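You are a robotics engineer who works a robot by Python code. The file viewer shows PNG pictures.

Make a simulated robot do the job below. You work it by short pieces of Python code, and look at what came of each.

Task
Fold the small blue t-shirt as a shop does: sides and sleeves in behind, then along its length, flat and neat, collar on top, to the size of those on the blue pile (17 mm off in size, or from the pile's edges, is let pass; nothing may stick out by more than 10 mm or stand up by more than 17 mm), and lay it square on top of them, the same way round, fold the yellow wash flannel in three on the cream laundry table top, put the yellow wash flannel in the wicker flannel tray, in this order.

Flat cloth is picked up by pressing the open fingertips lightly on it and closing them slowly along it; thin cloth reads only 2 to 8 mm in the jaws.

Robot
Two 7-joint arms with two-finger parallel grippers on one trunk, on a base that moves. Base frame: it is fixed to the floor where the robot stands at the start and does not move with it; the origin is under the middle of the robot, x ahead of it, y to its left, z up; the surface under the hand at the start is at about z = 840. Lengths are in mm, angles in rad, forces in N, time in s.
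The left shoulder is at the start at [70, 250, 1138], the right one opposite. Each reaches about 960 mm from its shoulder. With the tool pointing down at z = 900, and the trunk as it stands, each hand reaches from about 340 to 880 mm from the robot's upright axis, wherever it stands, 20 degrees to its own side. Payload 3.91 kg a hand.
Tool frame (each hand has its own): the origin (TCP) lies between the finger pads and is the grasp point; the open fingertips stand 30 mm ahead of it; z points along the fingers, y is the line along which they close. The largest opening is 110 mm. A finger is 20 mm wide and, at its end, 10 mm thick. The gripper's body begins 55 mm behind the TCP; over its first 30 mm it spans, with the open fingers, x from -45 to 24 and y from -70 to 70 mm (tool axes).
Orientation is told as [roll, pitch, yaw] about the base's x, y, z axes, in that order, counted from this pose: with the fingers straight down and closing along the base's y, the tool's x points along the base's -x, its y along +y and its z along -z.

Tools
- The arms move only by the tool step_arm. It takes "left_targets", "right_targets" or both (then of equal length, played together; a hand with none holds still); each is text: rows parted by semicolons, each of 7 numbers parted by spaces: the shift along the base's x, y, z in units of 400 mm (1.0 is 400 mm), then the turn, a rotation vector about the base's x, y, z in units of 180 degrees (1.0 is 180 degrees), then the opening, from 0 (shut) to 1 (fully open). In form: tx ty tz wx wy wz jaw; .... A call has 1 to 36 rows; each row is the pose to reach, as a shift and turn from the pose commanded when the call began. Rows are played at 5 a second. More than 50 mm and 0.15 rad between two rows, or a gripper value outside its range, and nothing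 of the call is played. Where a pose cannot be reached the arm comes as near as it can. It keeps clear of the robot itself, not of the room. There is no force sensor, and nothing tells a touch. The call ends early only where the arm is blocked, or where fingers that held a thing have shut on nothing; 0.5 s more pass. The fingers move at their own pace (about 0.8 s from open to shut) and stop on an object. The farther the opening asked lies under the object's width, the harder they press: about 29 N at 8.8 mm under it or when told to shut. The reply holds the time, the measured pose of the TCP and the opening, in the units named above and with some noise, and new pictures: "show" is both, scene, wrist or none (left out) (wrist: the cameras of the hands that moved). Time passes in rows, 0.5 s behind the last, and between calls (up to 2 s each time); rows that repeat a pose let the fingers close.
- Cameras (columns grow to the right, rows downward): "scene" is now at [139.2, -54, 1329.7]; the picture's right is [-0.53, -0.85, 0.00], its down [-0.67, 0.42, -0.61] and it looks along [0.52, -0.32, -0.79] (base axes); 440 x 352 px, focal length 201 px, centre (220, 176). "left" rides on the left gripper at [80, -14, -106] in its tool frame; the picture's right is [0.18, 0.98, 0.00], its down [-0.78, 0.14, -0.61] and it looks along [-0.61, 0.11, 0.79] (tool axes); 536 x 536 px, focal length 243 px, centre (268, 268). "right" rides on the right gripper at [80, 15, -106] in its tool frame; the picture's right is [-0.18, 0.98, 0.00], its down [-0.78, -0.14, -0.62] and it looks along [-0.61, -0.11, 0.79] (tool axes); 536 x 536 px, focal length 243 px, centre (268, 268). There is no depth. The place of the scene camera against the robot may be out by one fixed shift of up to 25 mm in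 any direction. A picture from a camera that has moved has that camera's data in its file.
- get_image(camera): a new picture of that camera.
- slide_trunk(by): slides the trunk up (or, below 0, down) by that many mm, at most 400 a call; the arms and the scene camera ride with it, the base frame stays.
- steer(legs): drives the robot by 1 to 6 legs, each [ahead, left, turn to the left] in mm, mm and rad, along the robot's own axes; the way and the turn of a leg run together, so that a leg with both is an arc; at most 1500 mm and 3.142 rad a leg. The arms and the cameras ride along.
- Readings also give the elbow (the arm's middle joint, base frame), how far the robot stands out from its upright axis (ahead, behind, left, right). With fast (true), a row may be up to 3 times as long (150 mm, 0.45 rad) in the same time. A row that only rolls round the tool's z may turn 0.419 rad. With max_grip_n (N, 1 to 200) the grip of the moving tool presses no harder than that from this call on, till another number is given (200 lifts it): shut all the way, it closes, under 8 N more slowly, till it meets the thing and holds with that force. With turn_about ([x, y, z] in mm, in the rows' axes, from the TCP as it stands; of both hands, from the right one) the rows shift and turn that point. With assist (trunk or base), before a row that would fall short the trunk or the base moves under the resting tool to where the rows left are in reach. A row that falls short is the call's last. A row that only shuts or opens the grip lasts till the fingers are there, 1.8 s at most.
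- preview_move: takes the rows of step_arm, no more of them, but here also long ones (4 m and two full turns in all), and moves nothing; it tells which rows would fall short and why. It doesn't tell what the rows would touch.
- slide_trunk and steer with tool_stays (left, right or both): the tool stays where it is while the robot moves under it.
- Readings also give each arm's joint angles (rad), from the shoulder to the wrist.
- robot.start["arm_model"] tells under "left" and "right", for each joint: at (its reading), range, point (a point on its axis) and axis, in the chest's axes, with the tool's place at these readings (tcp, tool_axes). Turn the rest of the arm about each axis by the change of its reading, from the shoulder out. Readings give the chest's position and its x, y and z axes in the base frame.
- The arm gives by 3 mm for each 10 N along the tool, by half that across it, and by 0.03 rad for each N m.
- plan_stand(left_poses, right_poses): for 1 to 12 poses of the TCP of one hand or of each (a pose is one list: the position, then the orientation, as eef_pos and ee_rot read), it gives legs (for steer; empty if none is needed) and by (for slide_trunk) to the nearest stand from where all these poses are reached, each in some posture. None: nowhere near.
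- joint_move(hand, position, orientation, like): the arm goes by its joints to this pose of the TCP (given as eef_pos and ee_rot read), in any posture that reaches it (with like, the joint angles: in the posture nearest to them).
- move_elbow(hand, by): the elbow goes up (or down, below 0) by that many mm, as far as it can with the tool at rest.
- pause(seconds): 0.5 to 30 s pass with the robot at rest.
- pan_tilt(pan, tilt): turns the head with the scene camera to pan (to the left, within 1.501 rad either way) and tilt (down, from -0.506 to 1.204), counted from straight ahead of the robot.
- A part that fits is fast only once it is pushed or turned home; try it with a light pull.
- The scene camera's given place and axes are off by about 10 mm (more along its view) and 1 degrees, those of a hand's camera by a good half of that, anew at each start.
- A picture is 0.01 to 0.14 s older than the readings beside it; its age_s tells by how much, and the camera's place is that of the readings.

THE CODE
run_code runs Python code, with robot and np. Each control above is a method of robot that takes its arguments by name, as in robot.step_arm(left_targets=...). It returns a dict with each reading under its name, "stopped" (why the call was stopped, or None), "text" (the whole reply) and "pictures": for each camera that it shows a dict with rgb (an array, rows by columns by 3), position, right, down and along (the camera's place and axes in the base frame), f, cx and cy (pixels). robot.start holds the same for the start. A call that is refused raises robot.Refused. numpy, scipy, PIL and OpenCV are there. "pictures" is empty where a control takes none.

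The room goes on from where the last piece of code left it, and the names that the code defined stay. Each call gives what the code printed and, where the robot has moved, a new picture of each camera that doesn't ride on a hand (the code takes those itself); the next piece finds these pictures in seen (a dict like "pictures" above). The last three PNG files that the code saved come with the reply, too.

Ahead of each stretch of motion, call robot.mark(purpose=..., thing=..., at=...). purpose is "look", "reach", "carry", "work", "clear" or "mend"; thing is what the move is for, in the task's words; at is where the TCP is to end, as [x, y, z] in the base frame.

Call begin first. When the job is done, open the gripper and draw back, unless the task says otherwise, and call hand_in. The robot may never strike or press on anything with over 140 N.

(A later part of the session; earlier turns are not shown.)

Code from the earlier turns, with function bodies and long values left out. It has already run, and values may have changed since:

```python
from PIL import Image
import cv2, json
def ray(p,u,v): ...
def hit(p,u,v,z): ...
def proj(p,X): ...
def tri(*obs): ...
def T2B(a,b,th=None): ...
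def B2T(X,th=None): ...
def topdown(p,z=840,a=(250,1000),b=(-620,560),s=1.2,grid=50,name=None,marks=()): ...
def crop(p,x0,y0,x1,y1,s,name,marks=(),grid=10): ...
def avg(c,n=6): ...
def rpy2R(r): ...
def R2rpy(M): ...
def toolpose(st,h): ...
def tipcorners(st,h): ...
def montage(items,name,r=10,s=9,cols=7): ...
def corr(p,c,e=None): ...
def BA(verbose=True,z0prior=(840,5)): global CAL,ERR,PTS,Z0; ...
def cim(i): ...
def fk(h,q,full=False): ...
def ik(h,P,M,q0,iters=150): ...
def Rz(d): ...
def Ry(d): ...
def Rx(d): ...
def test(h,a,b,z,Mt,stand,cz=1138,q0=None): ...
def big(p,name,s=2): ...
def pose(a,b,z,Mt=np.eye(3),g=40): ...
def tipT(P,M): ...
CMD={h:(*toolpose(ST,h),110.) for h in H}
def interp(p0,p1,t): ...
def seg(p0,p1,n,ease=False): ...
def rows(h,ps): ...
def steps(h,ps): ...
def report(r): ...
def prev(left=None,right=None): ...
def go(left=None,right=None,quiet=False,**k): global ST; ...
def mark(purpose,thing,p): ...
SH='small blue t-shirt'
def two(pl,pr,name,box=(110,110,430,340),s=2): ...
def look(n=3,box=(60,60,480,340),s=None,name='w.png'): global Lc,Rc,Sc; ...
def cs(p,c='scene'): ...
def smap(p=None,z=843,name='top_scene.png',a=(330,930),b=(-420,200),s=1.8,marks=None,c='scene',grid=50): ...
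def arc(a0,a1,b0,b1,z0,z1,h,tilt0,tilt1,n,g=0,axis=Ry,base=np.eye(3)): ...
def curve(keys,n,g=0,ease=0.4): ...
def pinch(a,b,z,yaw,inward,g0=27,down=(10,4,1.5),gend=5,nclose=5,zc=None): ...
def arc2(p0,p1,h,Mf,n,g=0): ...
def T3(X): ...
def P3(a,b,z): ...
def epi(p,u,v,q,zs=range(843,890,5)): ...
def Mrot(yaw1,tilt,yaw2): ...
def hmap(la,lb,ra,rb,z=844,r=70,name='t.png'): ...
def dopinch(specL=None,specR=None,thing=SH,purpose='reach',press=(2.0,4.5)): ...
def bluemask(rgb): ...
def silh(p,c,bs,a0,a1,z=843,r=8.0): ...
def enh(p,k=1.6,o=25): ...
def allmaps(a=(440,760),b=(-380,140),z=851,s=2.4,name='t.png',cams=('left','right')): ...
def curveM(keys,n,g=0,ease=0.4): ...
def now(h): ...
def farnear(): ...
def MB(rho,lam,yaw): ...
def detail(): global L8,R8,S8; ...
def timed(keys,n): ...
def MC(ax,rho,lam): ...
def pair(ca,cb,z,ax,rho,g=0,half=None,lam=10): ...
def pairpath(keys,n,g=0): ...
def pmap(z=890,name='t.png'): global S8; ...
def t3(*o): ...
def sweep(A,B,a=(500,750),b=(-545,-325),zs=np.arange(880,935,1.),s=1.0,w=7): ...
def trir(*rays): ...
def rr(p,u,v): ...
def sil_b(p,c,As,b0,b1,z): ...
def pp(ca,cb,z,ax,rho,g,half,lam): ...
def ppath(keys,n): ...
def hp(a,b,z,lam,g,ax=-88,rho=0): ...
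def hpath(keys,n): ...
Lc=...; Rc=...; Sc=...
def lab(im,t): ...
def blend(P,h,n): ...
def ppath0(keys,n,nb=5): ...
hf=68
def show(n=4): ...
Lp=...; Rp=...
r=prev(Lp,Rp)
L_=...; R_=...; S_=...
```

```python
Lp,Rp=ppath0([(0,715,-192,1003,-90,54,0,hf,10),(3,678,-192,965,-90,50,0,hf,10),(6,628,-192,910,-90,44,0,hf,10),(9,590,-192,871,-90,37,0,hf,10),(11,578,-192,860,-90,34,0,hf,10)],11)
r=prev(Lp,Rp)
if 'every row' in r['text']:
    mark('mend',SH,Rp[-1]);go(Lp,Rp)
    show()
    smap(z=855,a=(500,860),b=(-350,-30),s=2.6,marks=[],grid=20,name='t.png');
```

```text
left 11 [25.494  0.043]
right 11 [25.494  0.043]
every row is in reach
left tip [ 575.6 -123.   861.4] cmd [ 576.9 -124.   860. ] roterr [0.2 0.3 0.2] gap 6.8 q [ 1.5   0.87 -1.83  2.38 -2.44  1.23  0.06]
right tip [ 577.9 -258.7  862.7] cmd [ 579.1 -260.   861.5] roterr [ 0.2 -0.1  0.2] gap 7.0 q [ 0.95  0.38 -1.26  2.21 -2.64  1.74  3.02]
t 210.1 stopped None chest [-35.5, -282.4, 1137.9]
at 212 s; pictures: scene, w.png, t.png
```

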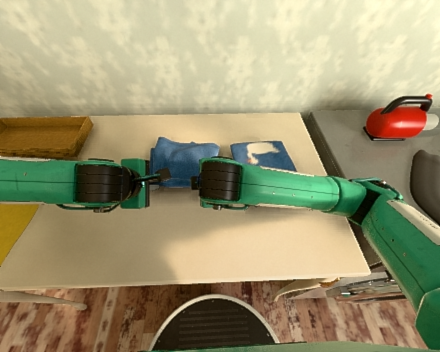

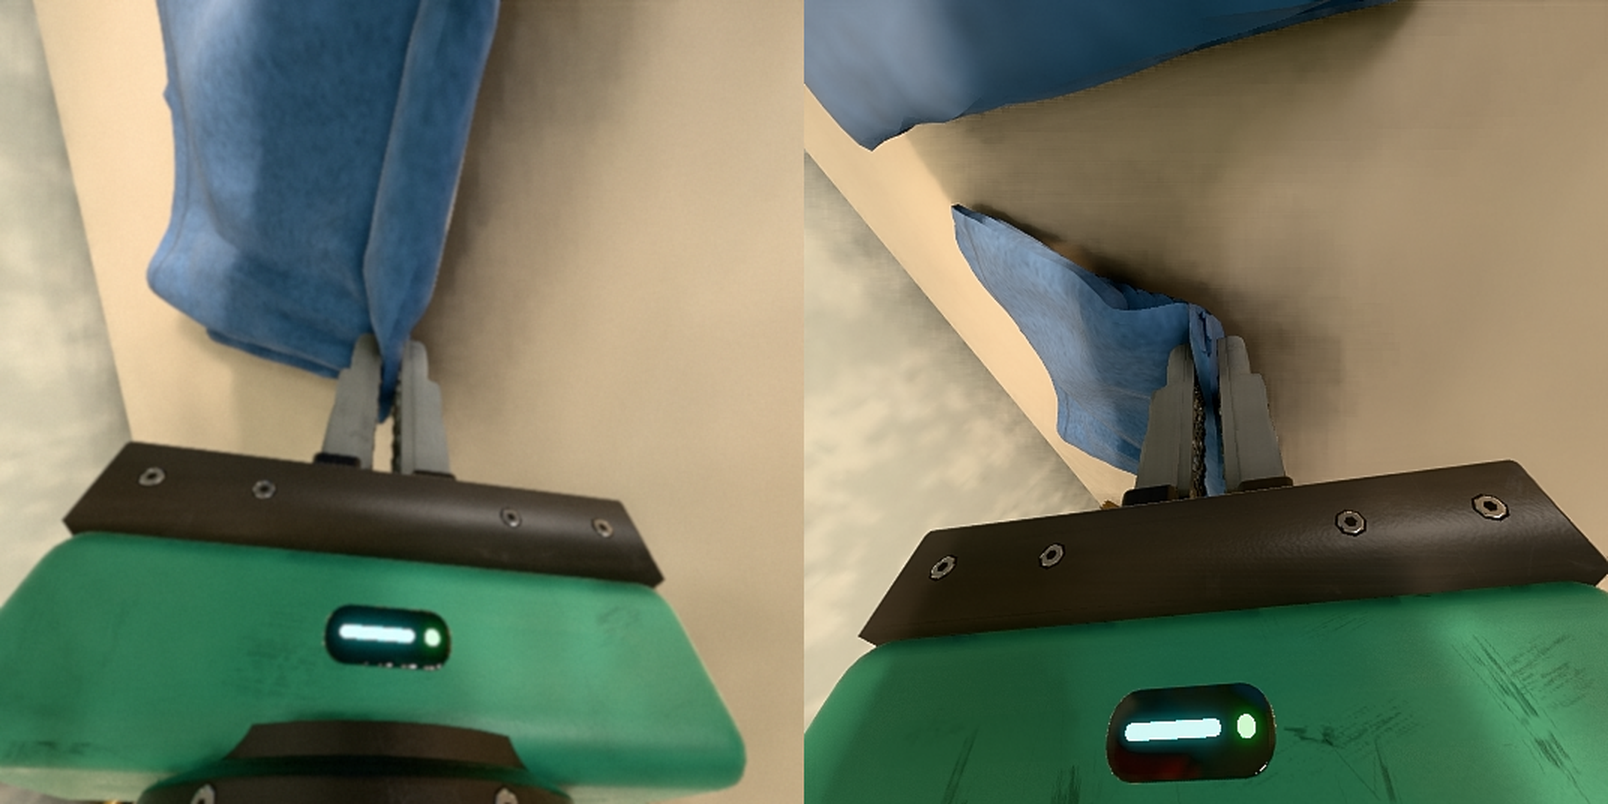

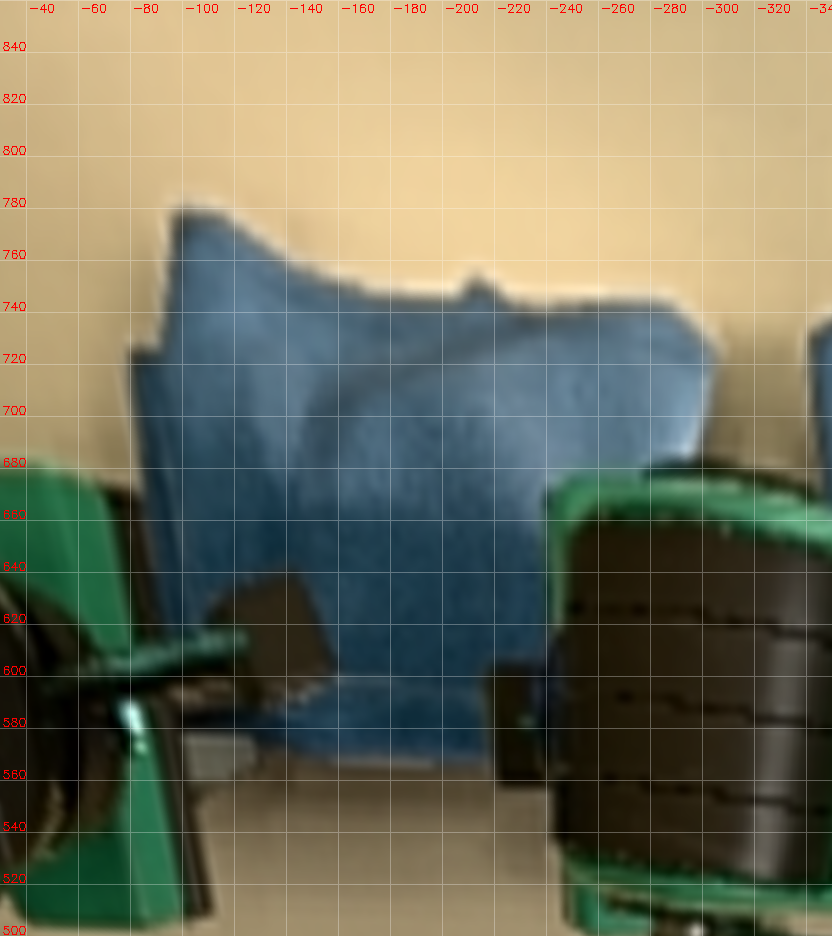

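```python
Lp,Rp=ppath0([(0,578,-192,860,-90,34,8,hf,10),(2,576,-192,860,-90,34,22,hf,10),(5,556,-192,884,-90,30,24,hf,10),(8,575,-192,935,-90,18,30,hf,10),(13,690,-192,960,-90,-4,36,hf,10),(16,748,-192,940,-90,-12,40,hf,10)],16,nb=1)
r=prev(Lp,Rp)
if 'every row' in r['text']:
    mark('mend',SH,Rp[-1]);go(Lp,Rp)
    show(8)
    smap(z=855,a=(500,860),b=(-350,-30),s=2.6,marks=[],grid=20,name='t.png');
```

```text
left 16 [29.738  0.083]
right 16 [29.738  0.083]
every row is in reach
left tip [ 745.1 -123.3  940.5] cmd [ 746.9 -124.   940. ] roterr [ 0.4  0.2 -0. ] gap 38.7 q [ 1.64  0.49 -1.65  1.29 -1.23  1.58 -0.78]
right tip [ 747.6 -259.   941.7] cmd [ 749.1 -260.   941.5] roterr [0.2 0.  0. ] gap 39.0 q [ 1.38  0.18 -1.17  1.15 -1.62  1.8   2.56]
t 217.9 stopped None chest [-33.5, -284.0, 1137.9]
at 218 s; pictures: scene, w.png, t.png
```

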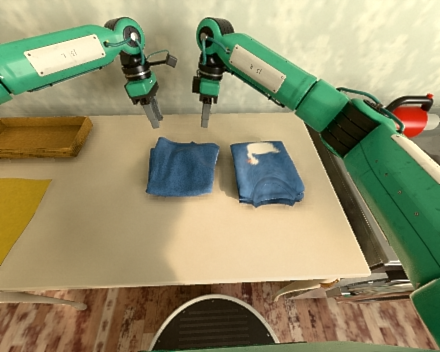

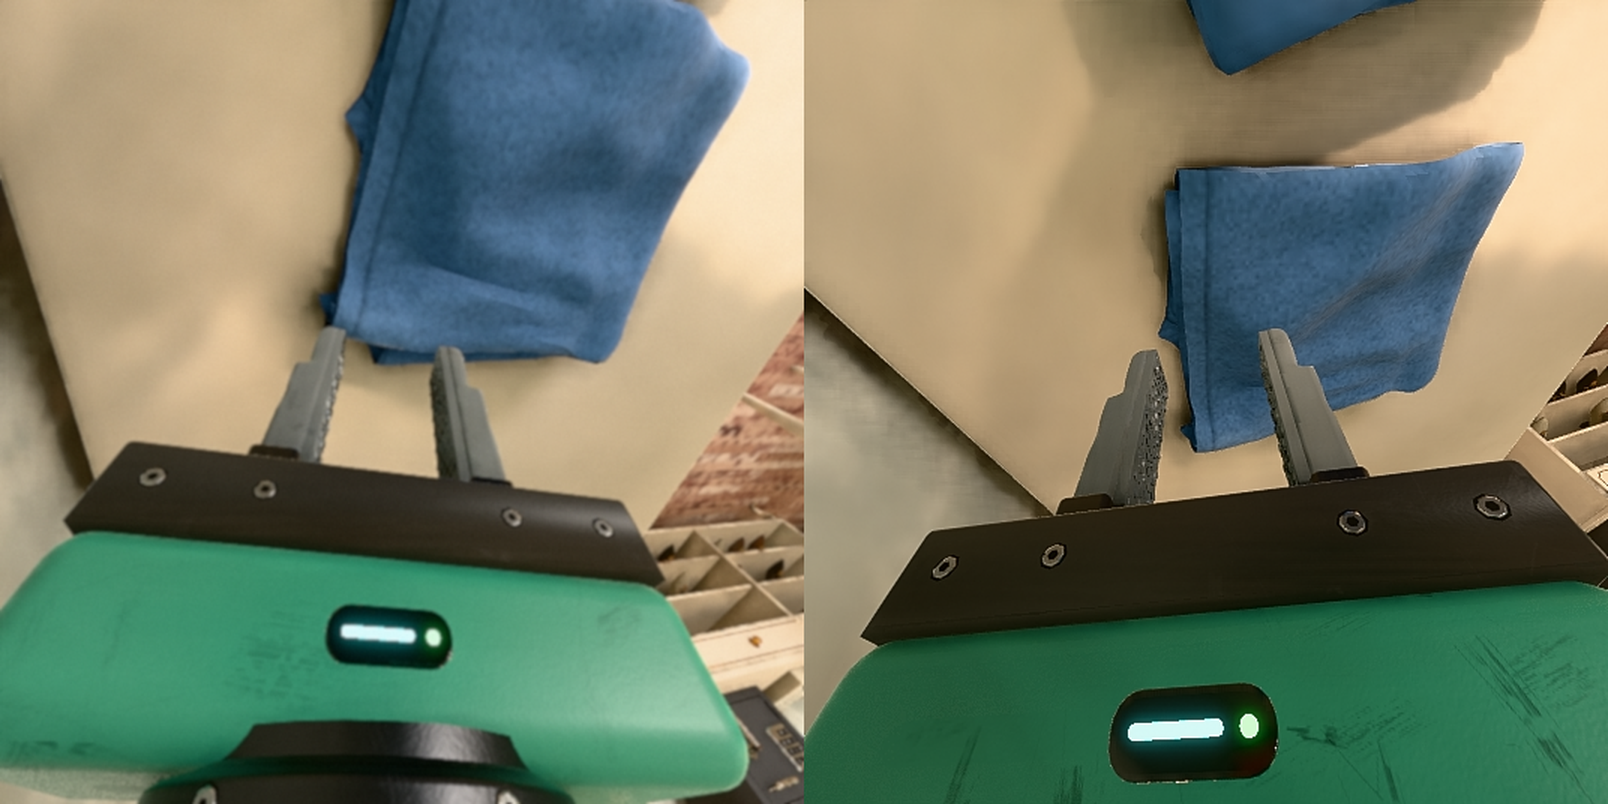

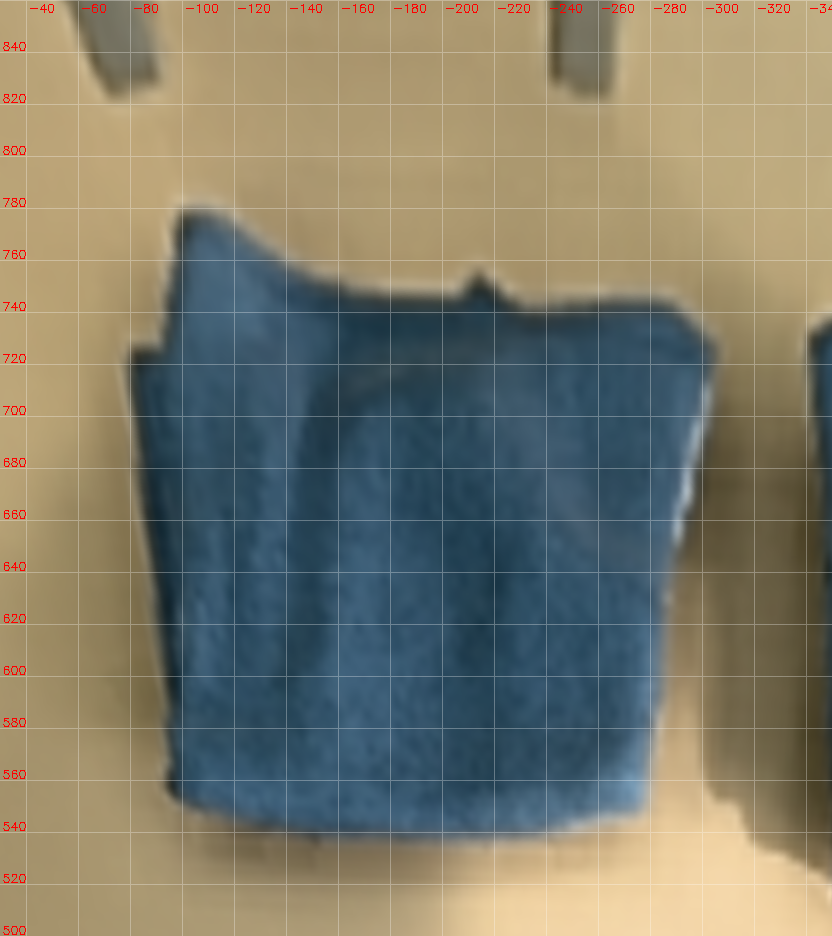

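```python
S_=cs(Sc);L_=cs(Lc,'left');R_=cs(Rc,'right')
print(T3(L_['position']),T3(R_['position']))
crop(Lc,195,0,420,260,5,'a.png');crop(Rc,220,85,490,315,5,'b.png');crop(Sc,138,128,228,205,12,'c.png');
```

```text
[ 784.5 -183.7 1083.5] [ 760.7 -355.8 1052.1]
at 218 s; pictures: a.png, b.png, c.png
```

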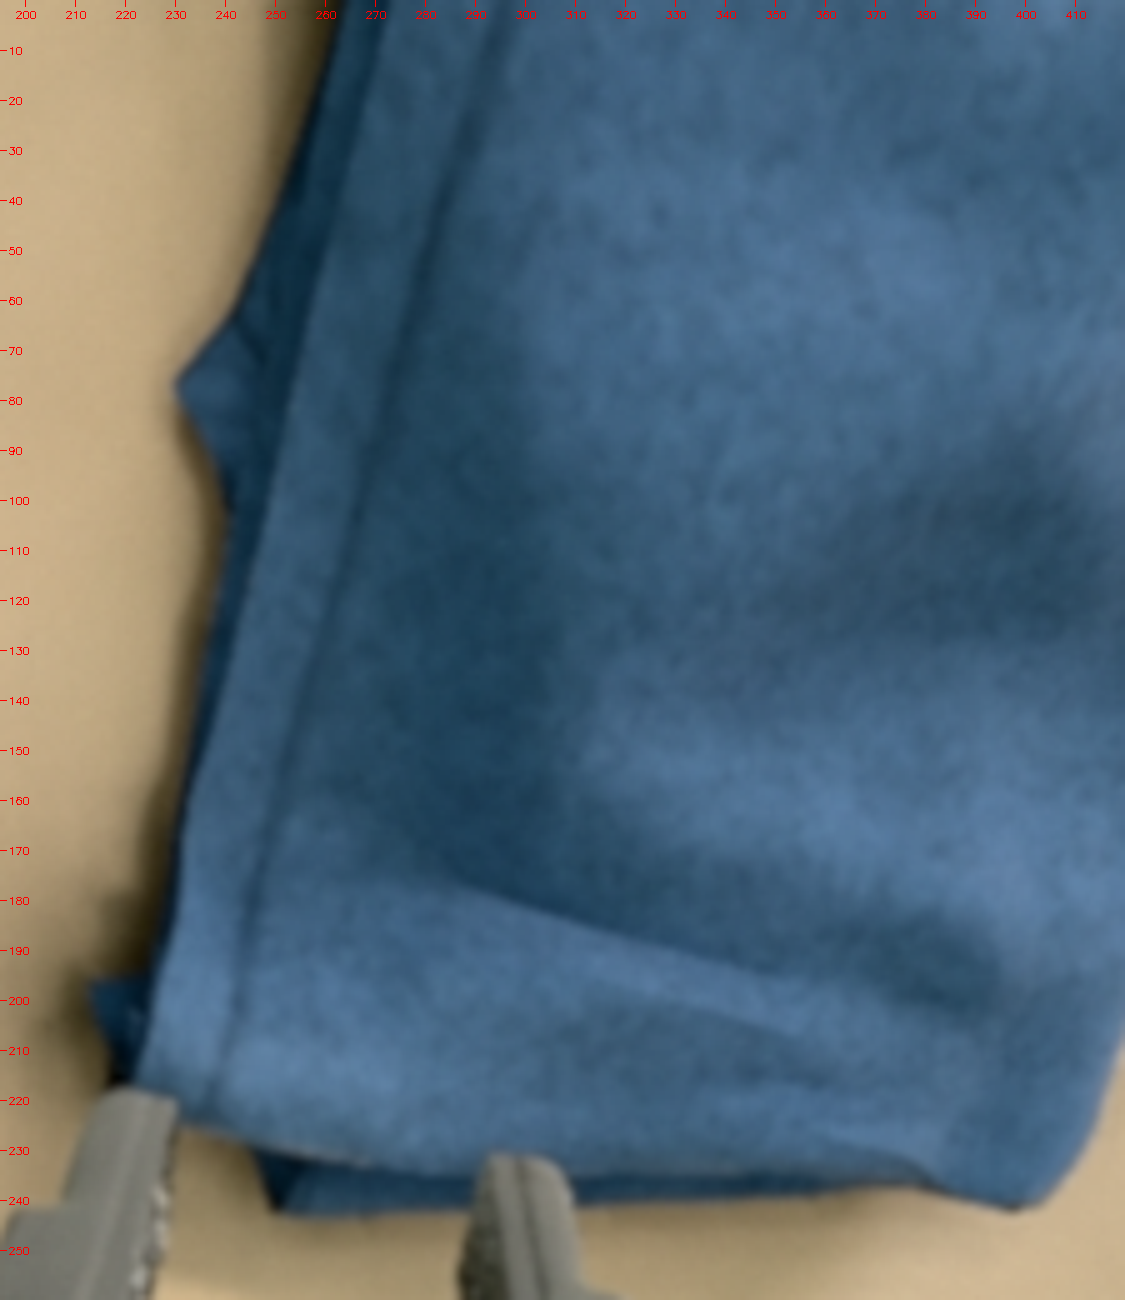

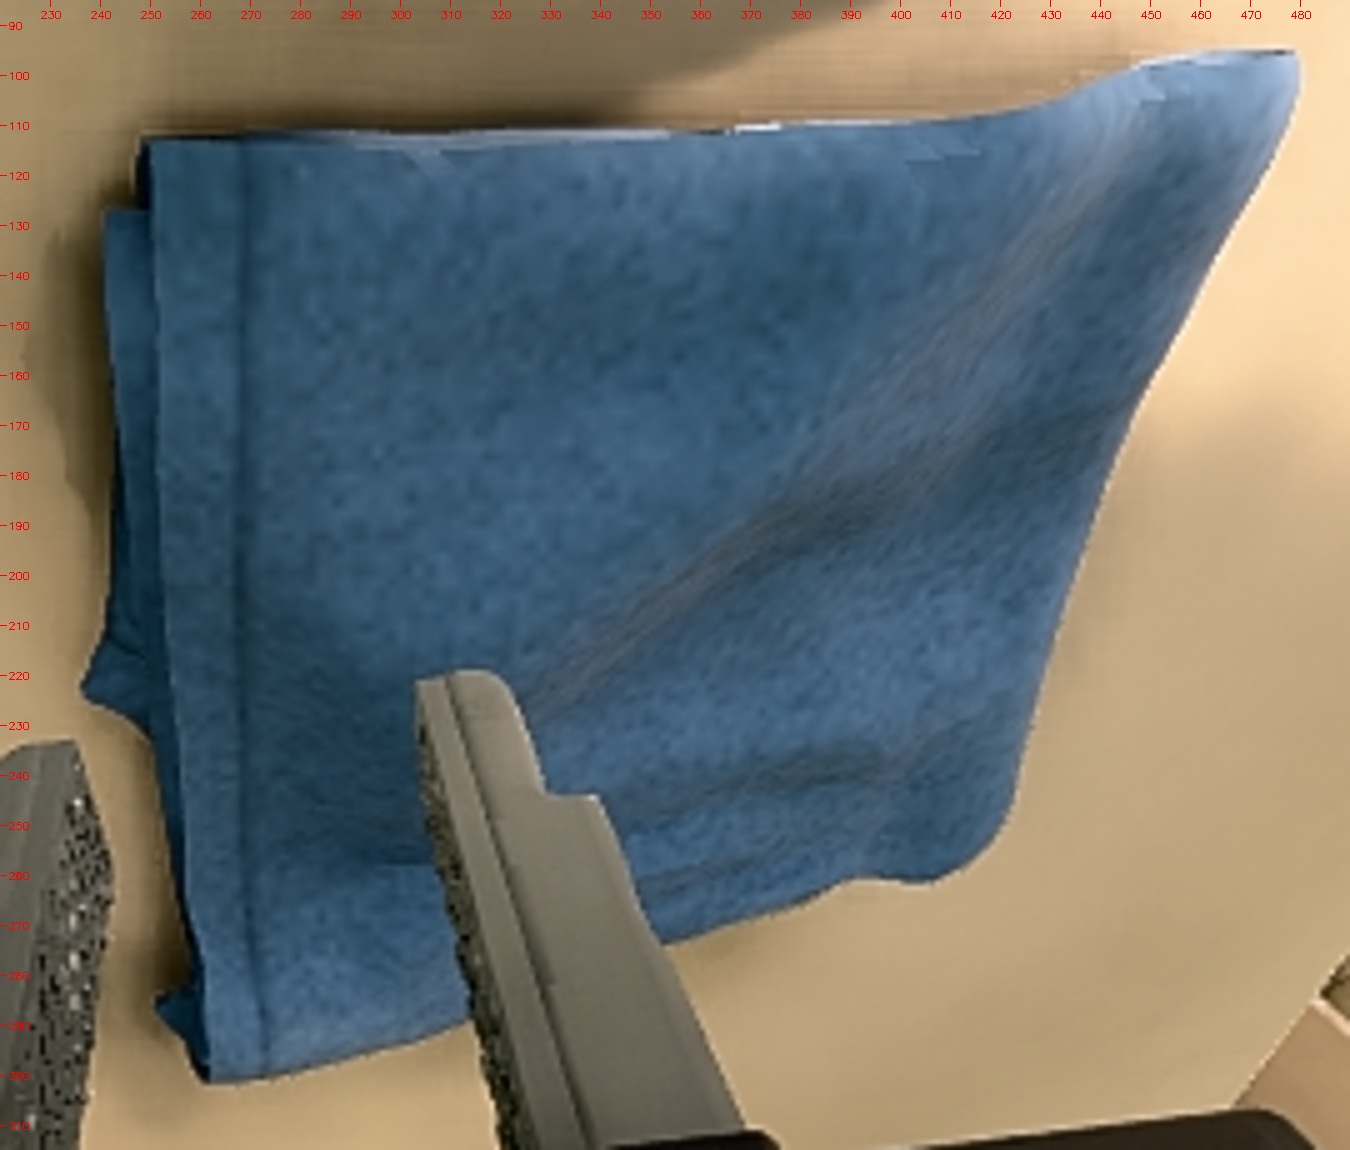

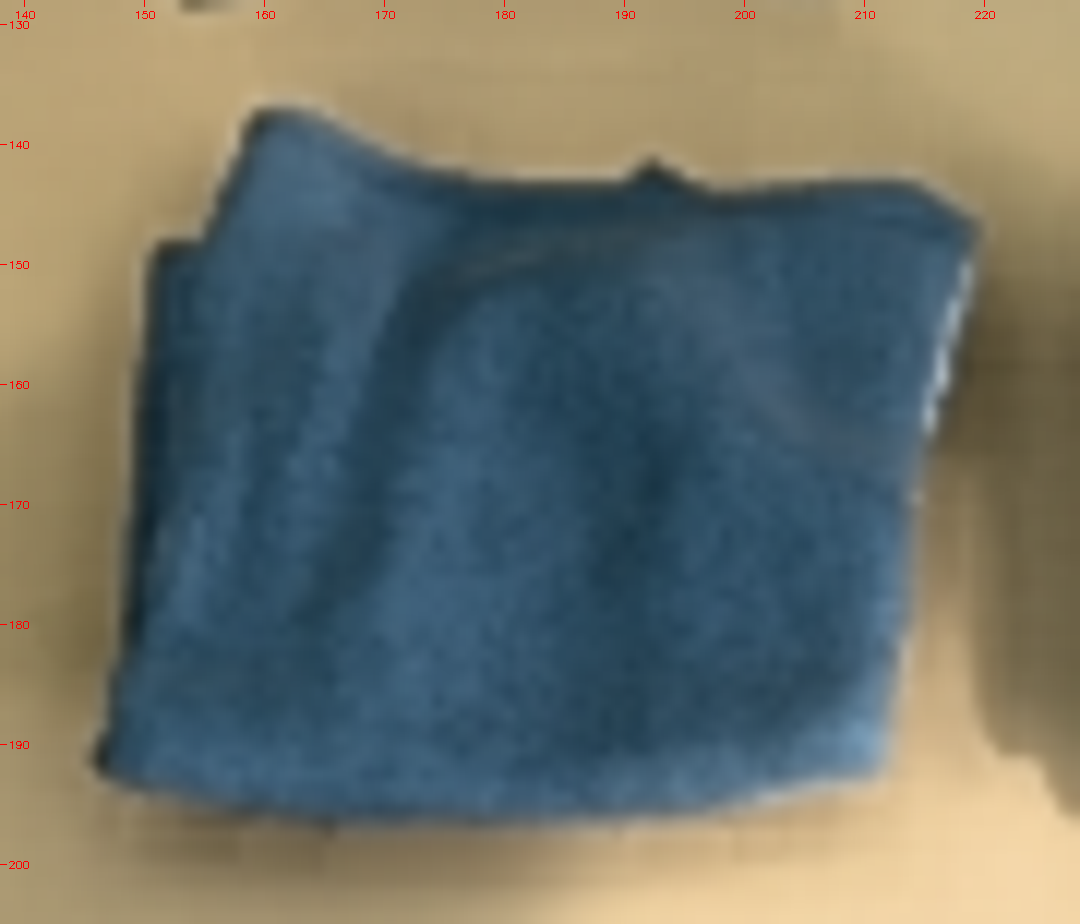

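```python
print('hem L',t3((S_,159.5,137),(R_,261,301),(L_,221,221)),t3((S_,159.5,137),(R_,261,301)))
print('hem R',t3((S_,219.6,146.5),(R_,250,113)))
print('neck R',t3((S_,192.3,141),(L_,229.7,77),(R_,236,223)))
print('neck L',t3((L_,212.5,196.5),(R_,251,285.5)))
print('sh L',t3((S_,150.7,148),(L_,250,243)))
print('fold R',t3((S_,211.7,192),(R_,479.5,96)))
# hem edge: hand camera ray against the scene silhouette
for u,v in ((251,140),(251.5,180),(254,220),(257.5,260),(260.5,285)):
    out=[]
    for z in range(850,900):
        X=hit(R_,u,v,z);p=proj(S_,X)
        f=Sc['rgb'].astype(np.float32);m=cv2.getRectSubPix(f[...,2]-f[...,0],(1,1),(float(p[0])-0.5,float(p[1])-0.5))[0,0]
        if m<-15: print((u,v),T3(X).round(0));break
print('shoulder R under',T3(hit(R_,241,127,847)).round(0))
```

```text
hem L (array([ 765.6, -105.4,  869.2]), [1.5, 3.9, 2.9]) (array([ 768.4, -102.9,  866.9]), [1.9, 1.9])
hem R (array([ 732.4, -304.3,  850.8]), [1.6, 1.6])
neck R (array([ 765.7, -213.3,  847.7]), [1.3, 2.1, 2.6])
neck L (array([ 773.2, -125.4,  858.7]), [1.9, 1.9])
sh L (array([729.1, -78.3, 852.5]), [0.8, 0.8])
fold R (array([ 546.1, -275.5,  862.1]), [2.6, 2.6])
(251, 140) [ 737. -288.  861.]
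(251.5, 180) [ 744. -256.  856.]
(254, 220) [ 750. -216.  856.]
(257.5, 260) [ 758. -156.  850.]
(260.5, 285) [ 764. -126.  863.]
shoulder R under [ 741. -294.  847.]
at 218 s; pictures: none, as the robot has not moved
```

```python
Lp=hpath([(0,746.9,-124,940,-10,40,-90,-12),(4,757,-113,885,-6,36,-96,-10),(6,757,-112.5,864,-6,34,-96,-10),(7,757,-112.5,859,-6,34,-96,-10),(12,743,-111,857,-6,5,-96,-10),(13,743,-111,857,-6,0,-96,-10),(16,738,-112,895,-6,0,-96,-14)],16)
Rp=hpath([(0,749.1,-260,941.5,10,40,-90,-12),(16,748,-275,925,10,40,-96,-14)],16)
r=prev(Lp,Rp)
if 'every row' in r['text']:
    mark('mend',SH,Lp[-1]);go(Lp,Rp)
    show(8)
    crop(Sc,138,118,228,205,10,'c.png');
```

```text
left 16 [19.533  0.055]
right 16 [1.439 0.007]
every row is in reach
left tip [ 736.  -110.9  896. ] cmd [ 738. -112.  895.] roterr [ 0.  -0.1 -0.1] gap 2.4 q [ 1.6   0.48 -1.7   1.28 -1.29  1.59 -0.89]
right tip [ 746.8 -273.9  925.5] cmd [ 748. -275.  925.] roterr [ 0.2 -0.3 -0.1] gap 39.0 q [ 1.35  0.22 -1.16  1.17 -1.62  1.77  2.64]
t 221.5 stopped None chest [-34.3, -283.7, 1140.8]
at 222 s; pictures: scene, w.png, c.png
```

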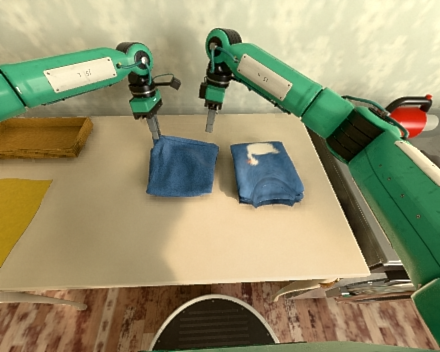

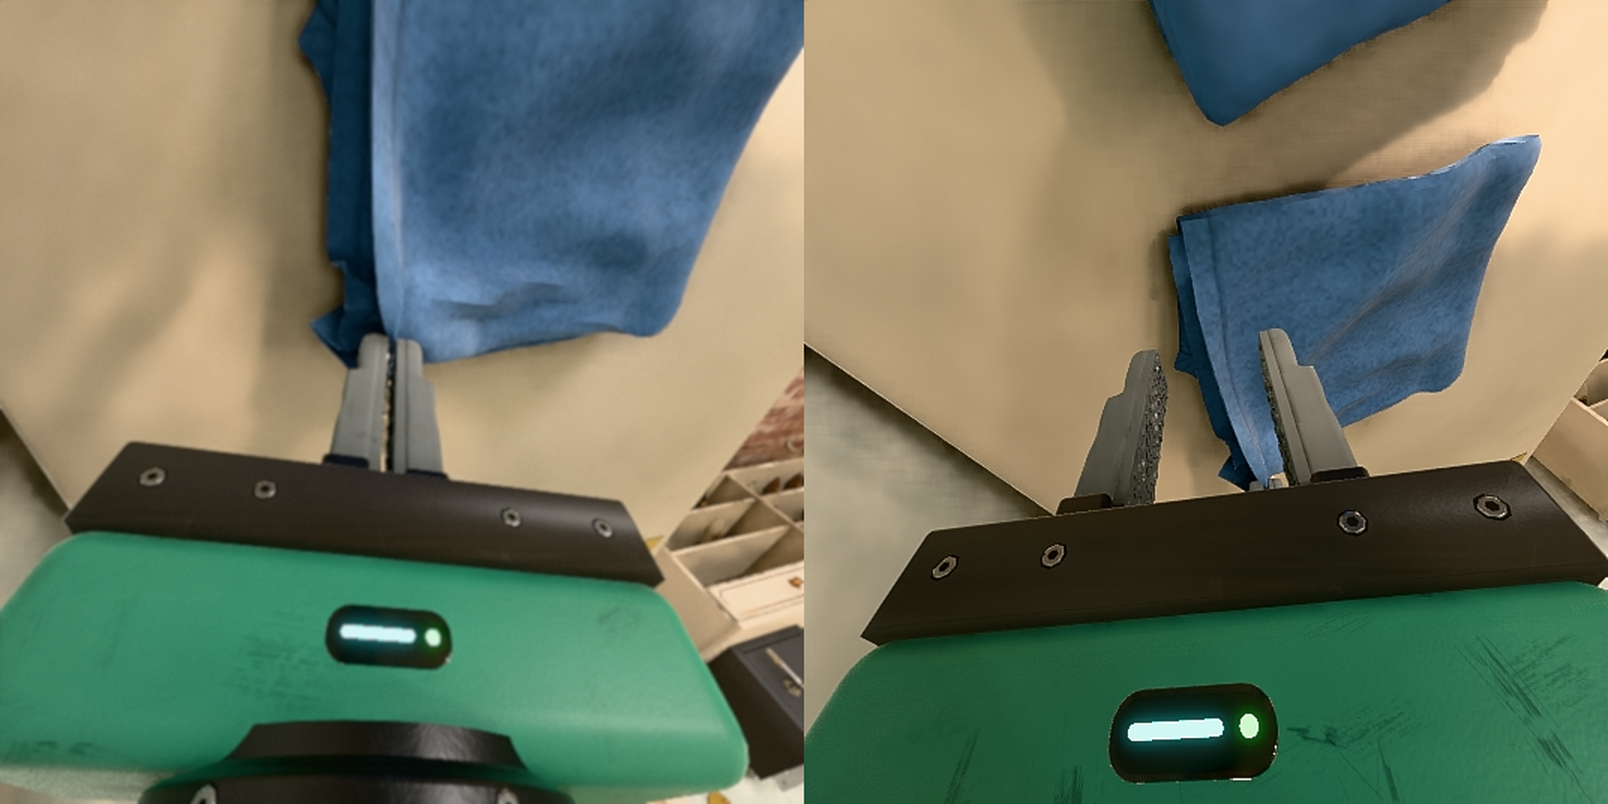

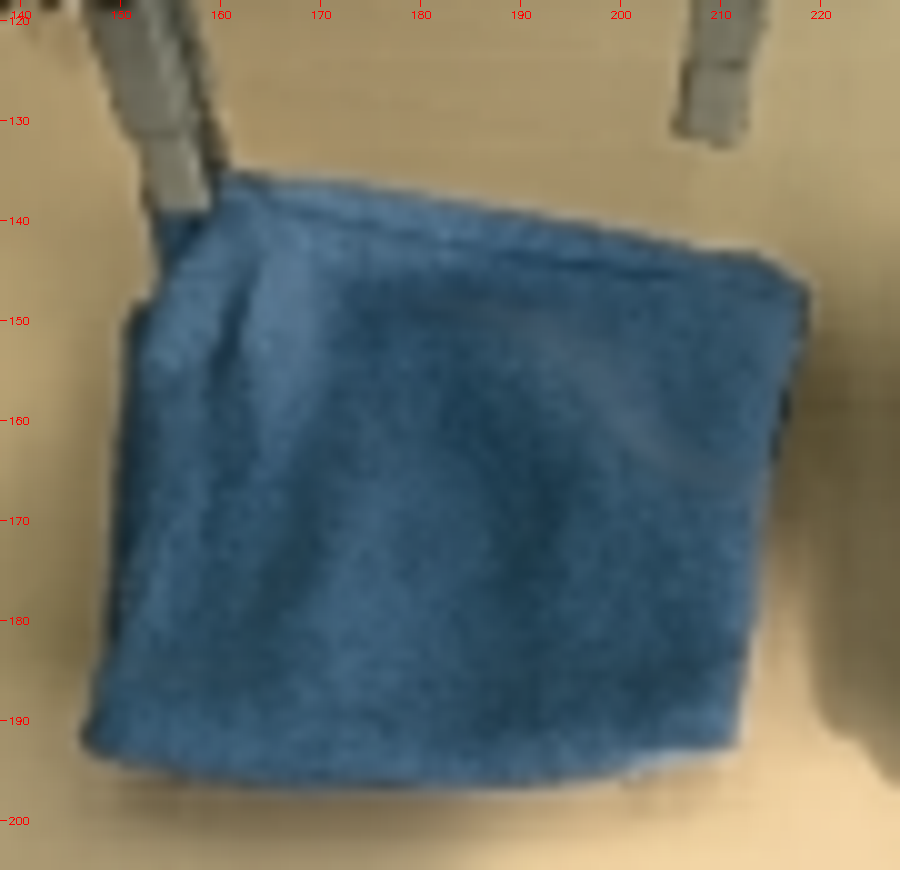

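```python
S_=cs(Sc);L_=cs(Lc,'left');R_=cs(Rc,'right')
print(T3(L_['position']),T3(R_['position']))
crop(enh(Lc['rgb']) if False else Lc,180,0,330,260,5,'a.png');crop(Rc,225,125,345,335,6,'b.png')
im=np.array(Image.open('a.png')).astype(np.float32)/255;Image.fromarray((np.clip(im**0.55,0,1)*255).astype(np.uint8)).save('a.png')
im=np.array(Image.open('b.png')).astype(np.float32)/255;Image.fromarray((np.clip(im**0.55,0,1)*255).astype(np.uint8)).save('b.png')
def edge_sil(C,pts,zs=range(846,930)):
    f=Sc['rgb'].astype(np.float32);m=f[...,2]-f[...,0]
    for u,v in pts:
        for z in list(zs)[::-1]:
            X=hit(C,u,v,z);p=proj(S_,X)
            if cv2.getRectSubPix(m,(1,1),(float(p[0])-0.5,float(p[1])-0.5))[0,0]>-15: print((u,v),T3(X).round(0));break
edge_sil(R_,[(254,160),(259,190),(266,220),(275,250),(288,285)])
```

```text
[ 771.9 -184.7 1033.7] [ 753.5 -372.  1035.4]
(254, 160) [ 736. -294.  859.]
(259, 190) [ 740. -272.  862.]
(266, 220) [ 743. -247.  868.]
(275, 250) [ 745. -217.  875.]
(288, 285) [ 746. -175.  886.]
at 222 s; pictures: a.png, b.png
```

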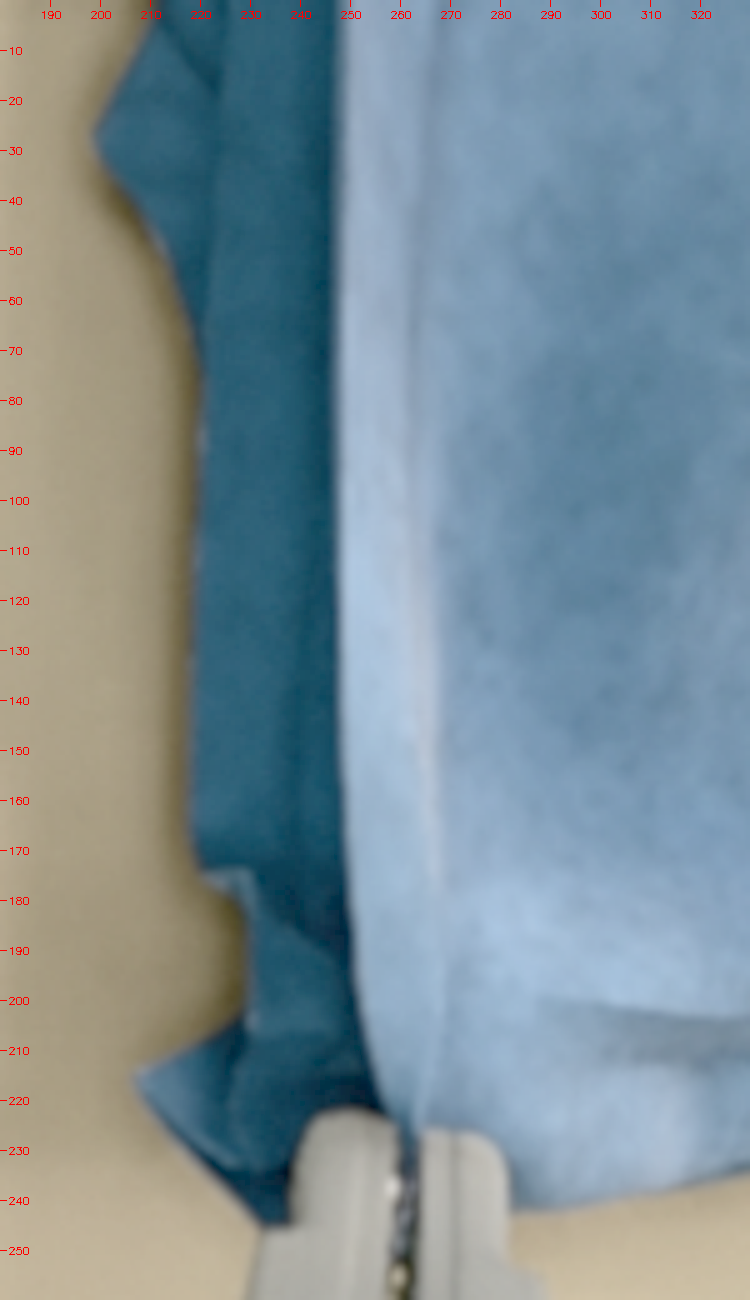

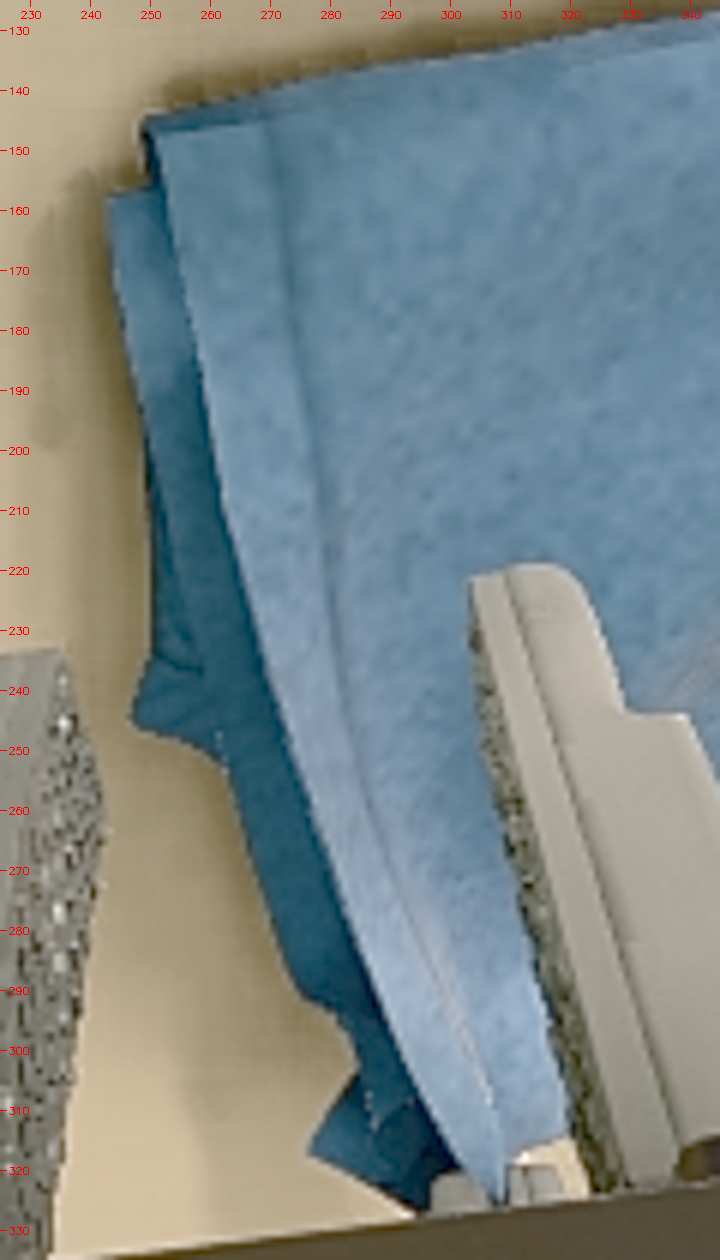

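```python
Rp=hpath([(0,748,-275,925,10,40,-96,-14),(3,736,-296,875,6,32,-96,-10),(5,733,-299,852,5,30,-96,-8),(7,733,-299,844,5,30,-96,-8),(12,720,-298,843.5,5,5,-96,-6),(13,720,-298,843.5,5,0,-96,-6),(17,714,-296,890,6,0,-96,-14)],17)
r=prev(None,Rp)
if 'every row' in r['text']:
    mark('mend',SH,Rp[-1]);go(None,Rp)
    show(8)
    crop(Sc,138,118,228,205,10,'c.png');
```

```text
right 17 [21.117  0.058]
every row is in reach
left tip [ 736.5 -110.9  896. ] cmd [ 738. -112.  895.] roterr [ 0.  -0.2 -0.1] gap 2.4 q [ 1.6   0.48 -1.7   1.28 -1.29  1.59 -0.89]
right tip [ 712.2 -294.7  891.8] cmd [ 714. -296.  890.] roterr [0.2 0.1 0.3] gap 2.4 q [ 1.3   0.29 -1.21  1.32 -1.63  1.78  2.7 ]
t 225.6 stopped None chest [-34.2, -283.6, 1140.7]
at 226 s; pictures: scene, w.png, c.png
```

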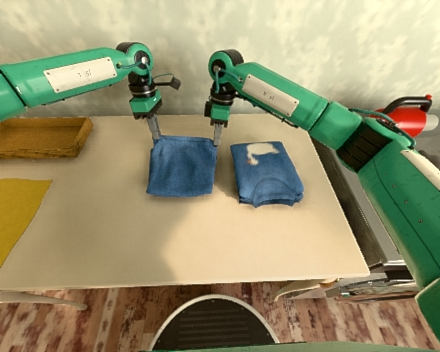

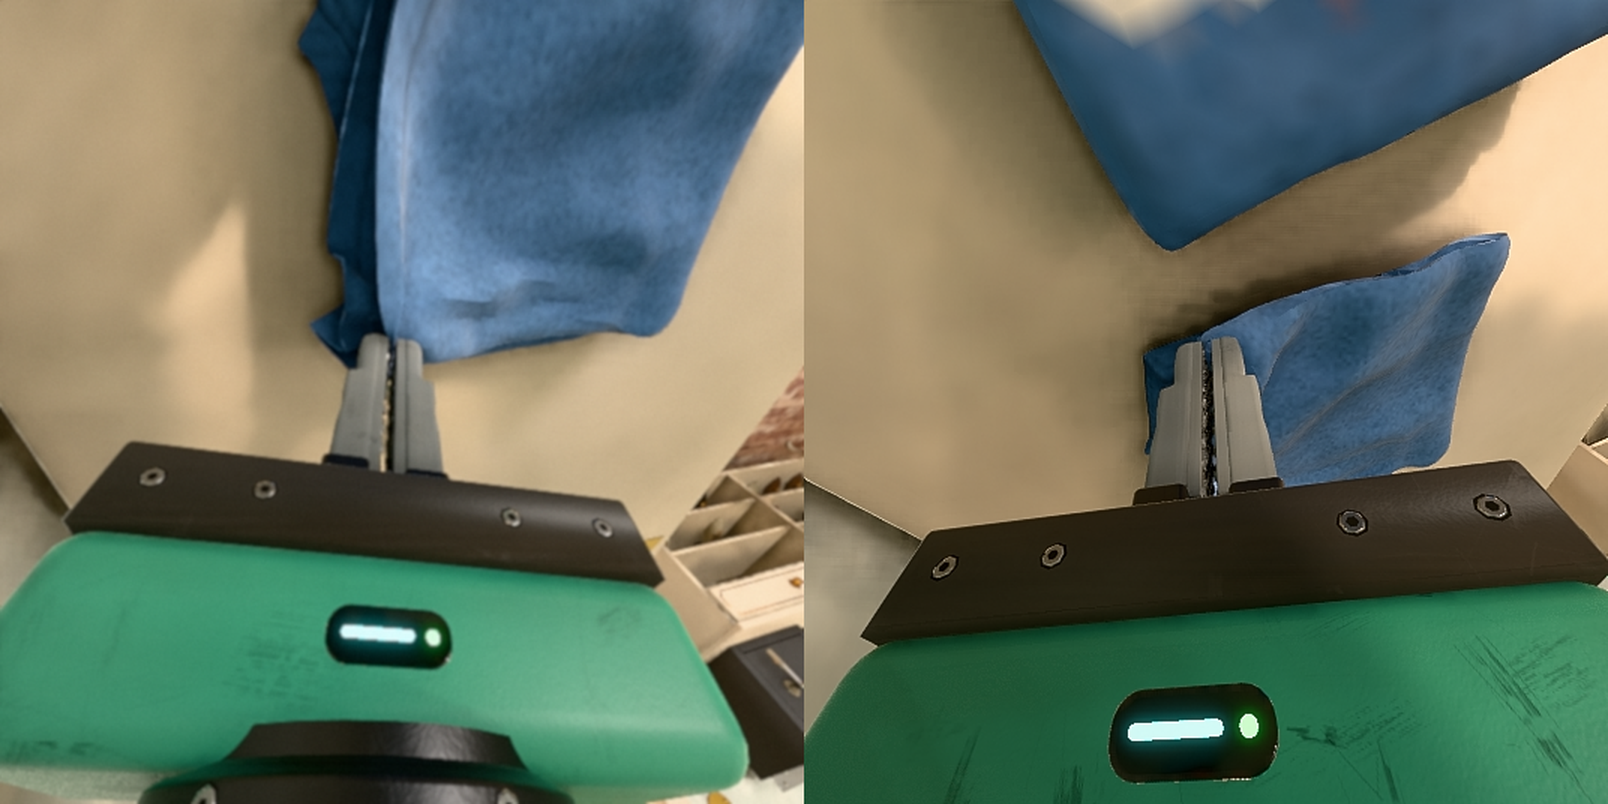

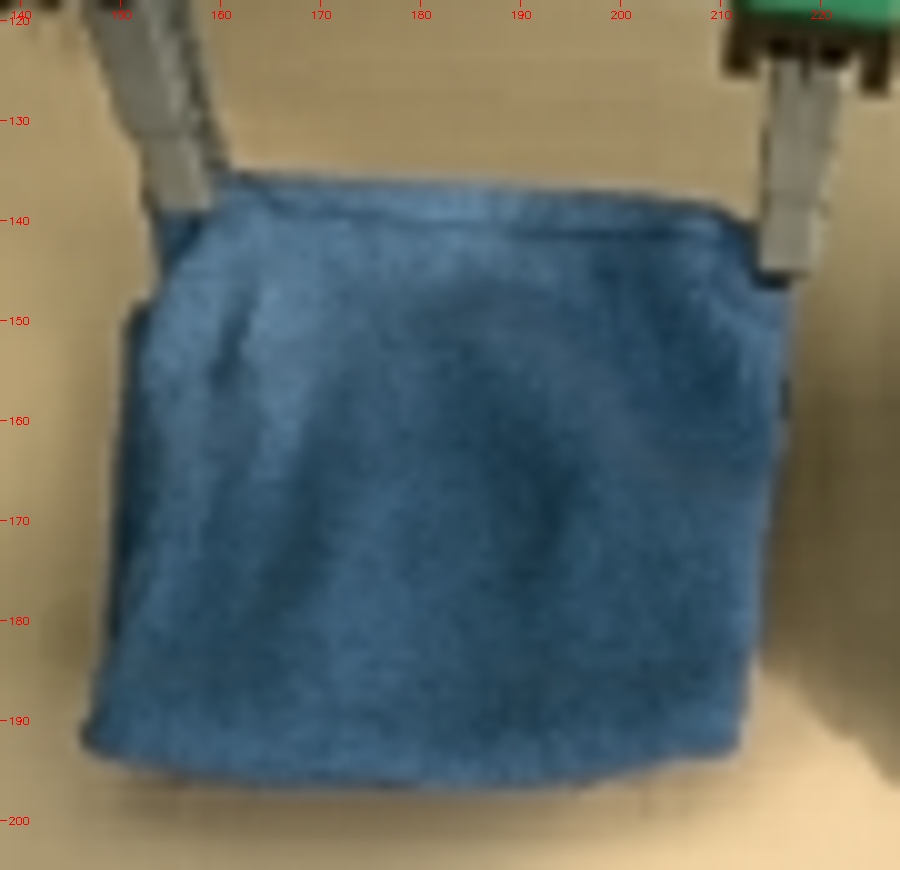

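```python
mark('mend',SH,CMD['right'])
r=robot.slide_trunk(by=180,tool_stays='both');ST=r;report(r)
def page(p0,p1,h,l0,l1,lam,ax0,ax1,n,g=0):
    out=[];p0=np.array(p0,float);p1=np.array(p1,float)
    for i in range(1,n+1):
        s=i/n;s=0.6*s+0.4*(1-np.cos(np.pi*s))/2;t=np.pi*s;u=(1-np.cos(t))/2
        u=0.8*u+0.2*s
        xy=p0[:2]+(p1[:2]-p0[:2])*u
        out.append(hp(xy[0],xy[1],p0[2]+(p1[2]-p0[2])*s+h*np.sin(t),lam,g,ax0+(ax1-ax0)*s,l0+(l1-l0)*s))
    return out
Lp=page((738,-112,895),(358,-100,868),122,-14,12,-6,-96,-88,22)
Rp=page((714,-296,890),(366,-285,866),112,-14,12,6,-96,-88,22)
r=prev(Lp,Rp)
```

```text
left tip [ 736.7 -111.1  895.7] cmd [ 738. -112.  895.] roterr [ 0.4 -0.   0.1] gap 2.4 q [ 1.37  0.4  -1.79  1.11 -1.39  1.37 -0.99]
right tip [ 713.  -295.   890.4] cmd [ 714. -296.  890.] roterr [0.2 0.1 0.1] gap 2.4 q [ 1.09  0.25 -1.31  1.15 -1.79  1.54  2.55]
t 228.9 stopped None chest [-33.4, -284.1, 1317.7]
left 22 [31.689  0.026]
right 22 [29.033  0.026]
left hand would fall short: row 18, 19 (row 18: joint 4 at its end (1 is at the shoulder); short by 20.0 mm and 0.017 rad; another posture of the arm reaches the last pose; with assist the robot looks for a place from which the rows are in reach)
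at 229 s; pictures: scene
```

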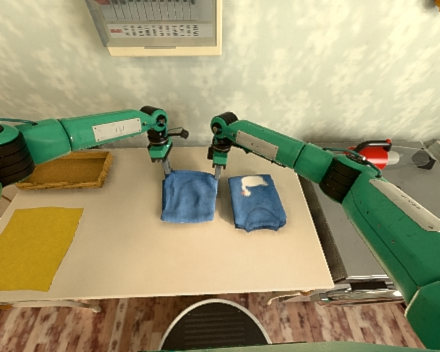

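```python
Lp=page((738,-112,895),(358,-100,866),120,-14,-6,-6,-96,-88,22)
Rp=page((714,-296,890),(366,-285,864),110,-14,0,6,-96,-88,22)
r=prev(Lp,Rp)
if 'every row' in r['text']:
    mark('mend',SH,Rp[-1]);go(Lp,Rp)
    show(6)
    smap(z=848,a=(300,820),b=(-360,-20),s=2.2,marks=[],grid=20,name='t.png');
```

```text
left 22 [31.171  0.011]
right 22 [28.688  0.016]
every row is in reach
left tip [356.6 -98.5 867.4] cmd [ 358. -100.  866.] roterr [0.3 0.3 0.2] gap 2.4 q [ 1.21  0.85 -2.05  2.36 -2.21  1.15  0.11]
right tip [ 364.3 -283.5  865. ] cmd [ 366. -285.  864.] roterr [ 0.2 -0.1 -0.1] gap 2.4 q [ 0.39  0.4  -1.24  2.23 -2.6   1.82  2.98]
t 234.0 stopped None chest [-35.6, -282.4, 1317.7]
at 234 s; pictures: scene, w.png, t.png
```

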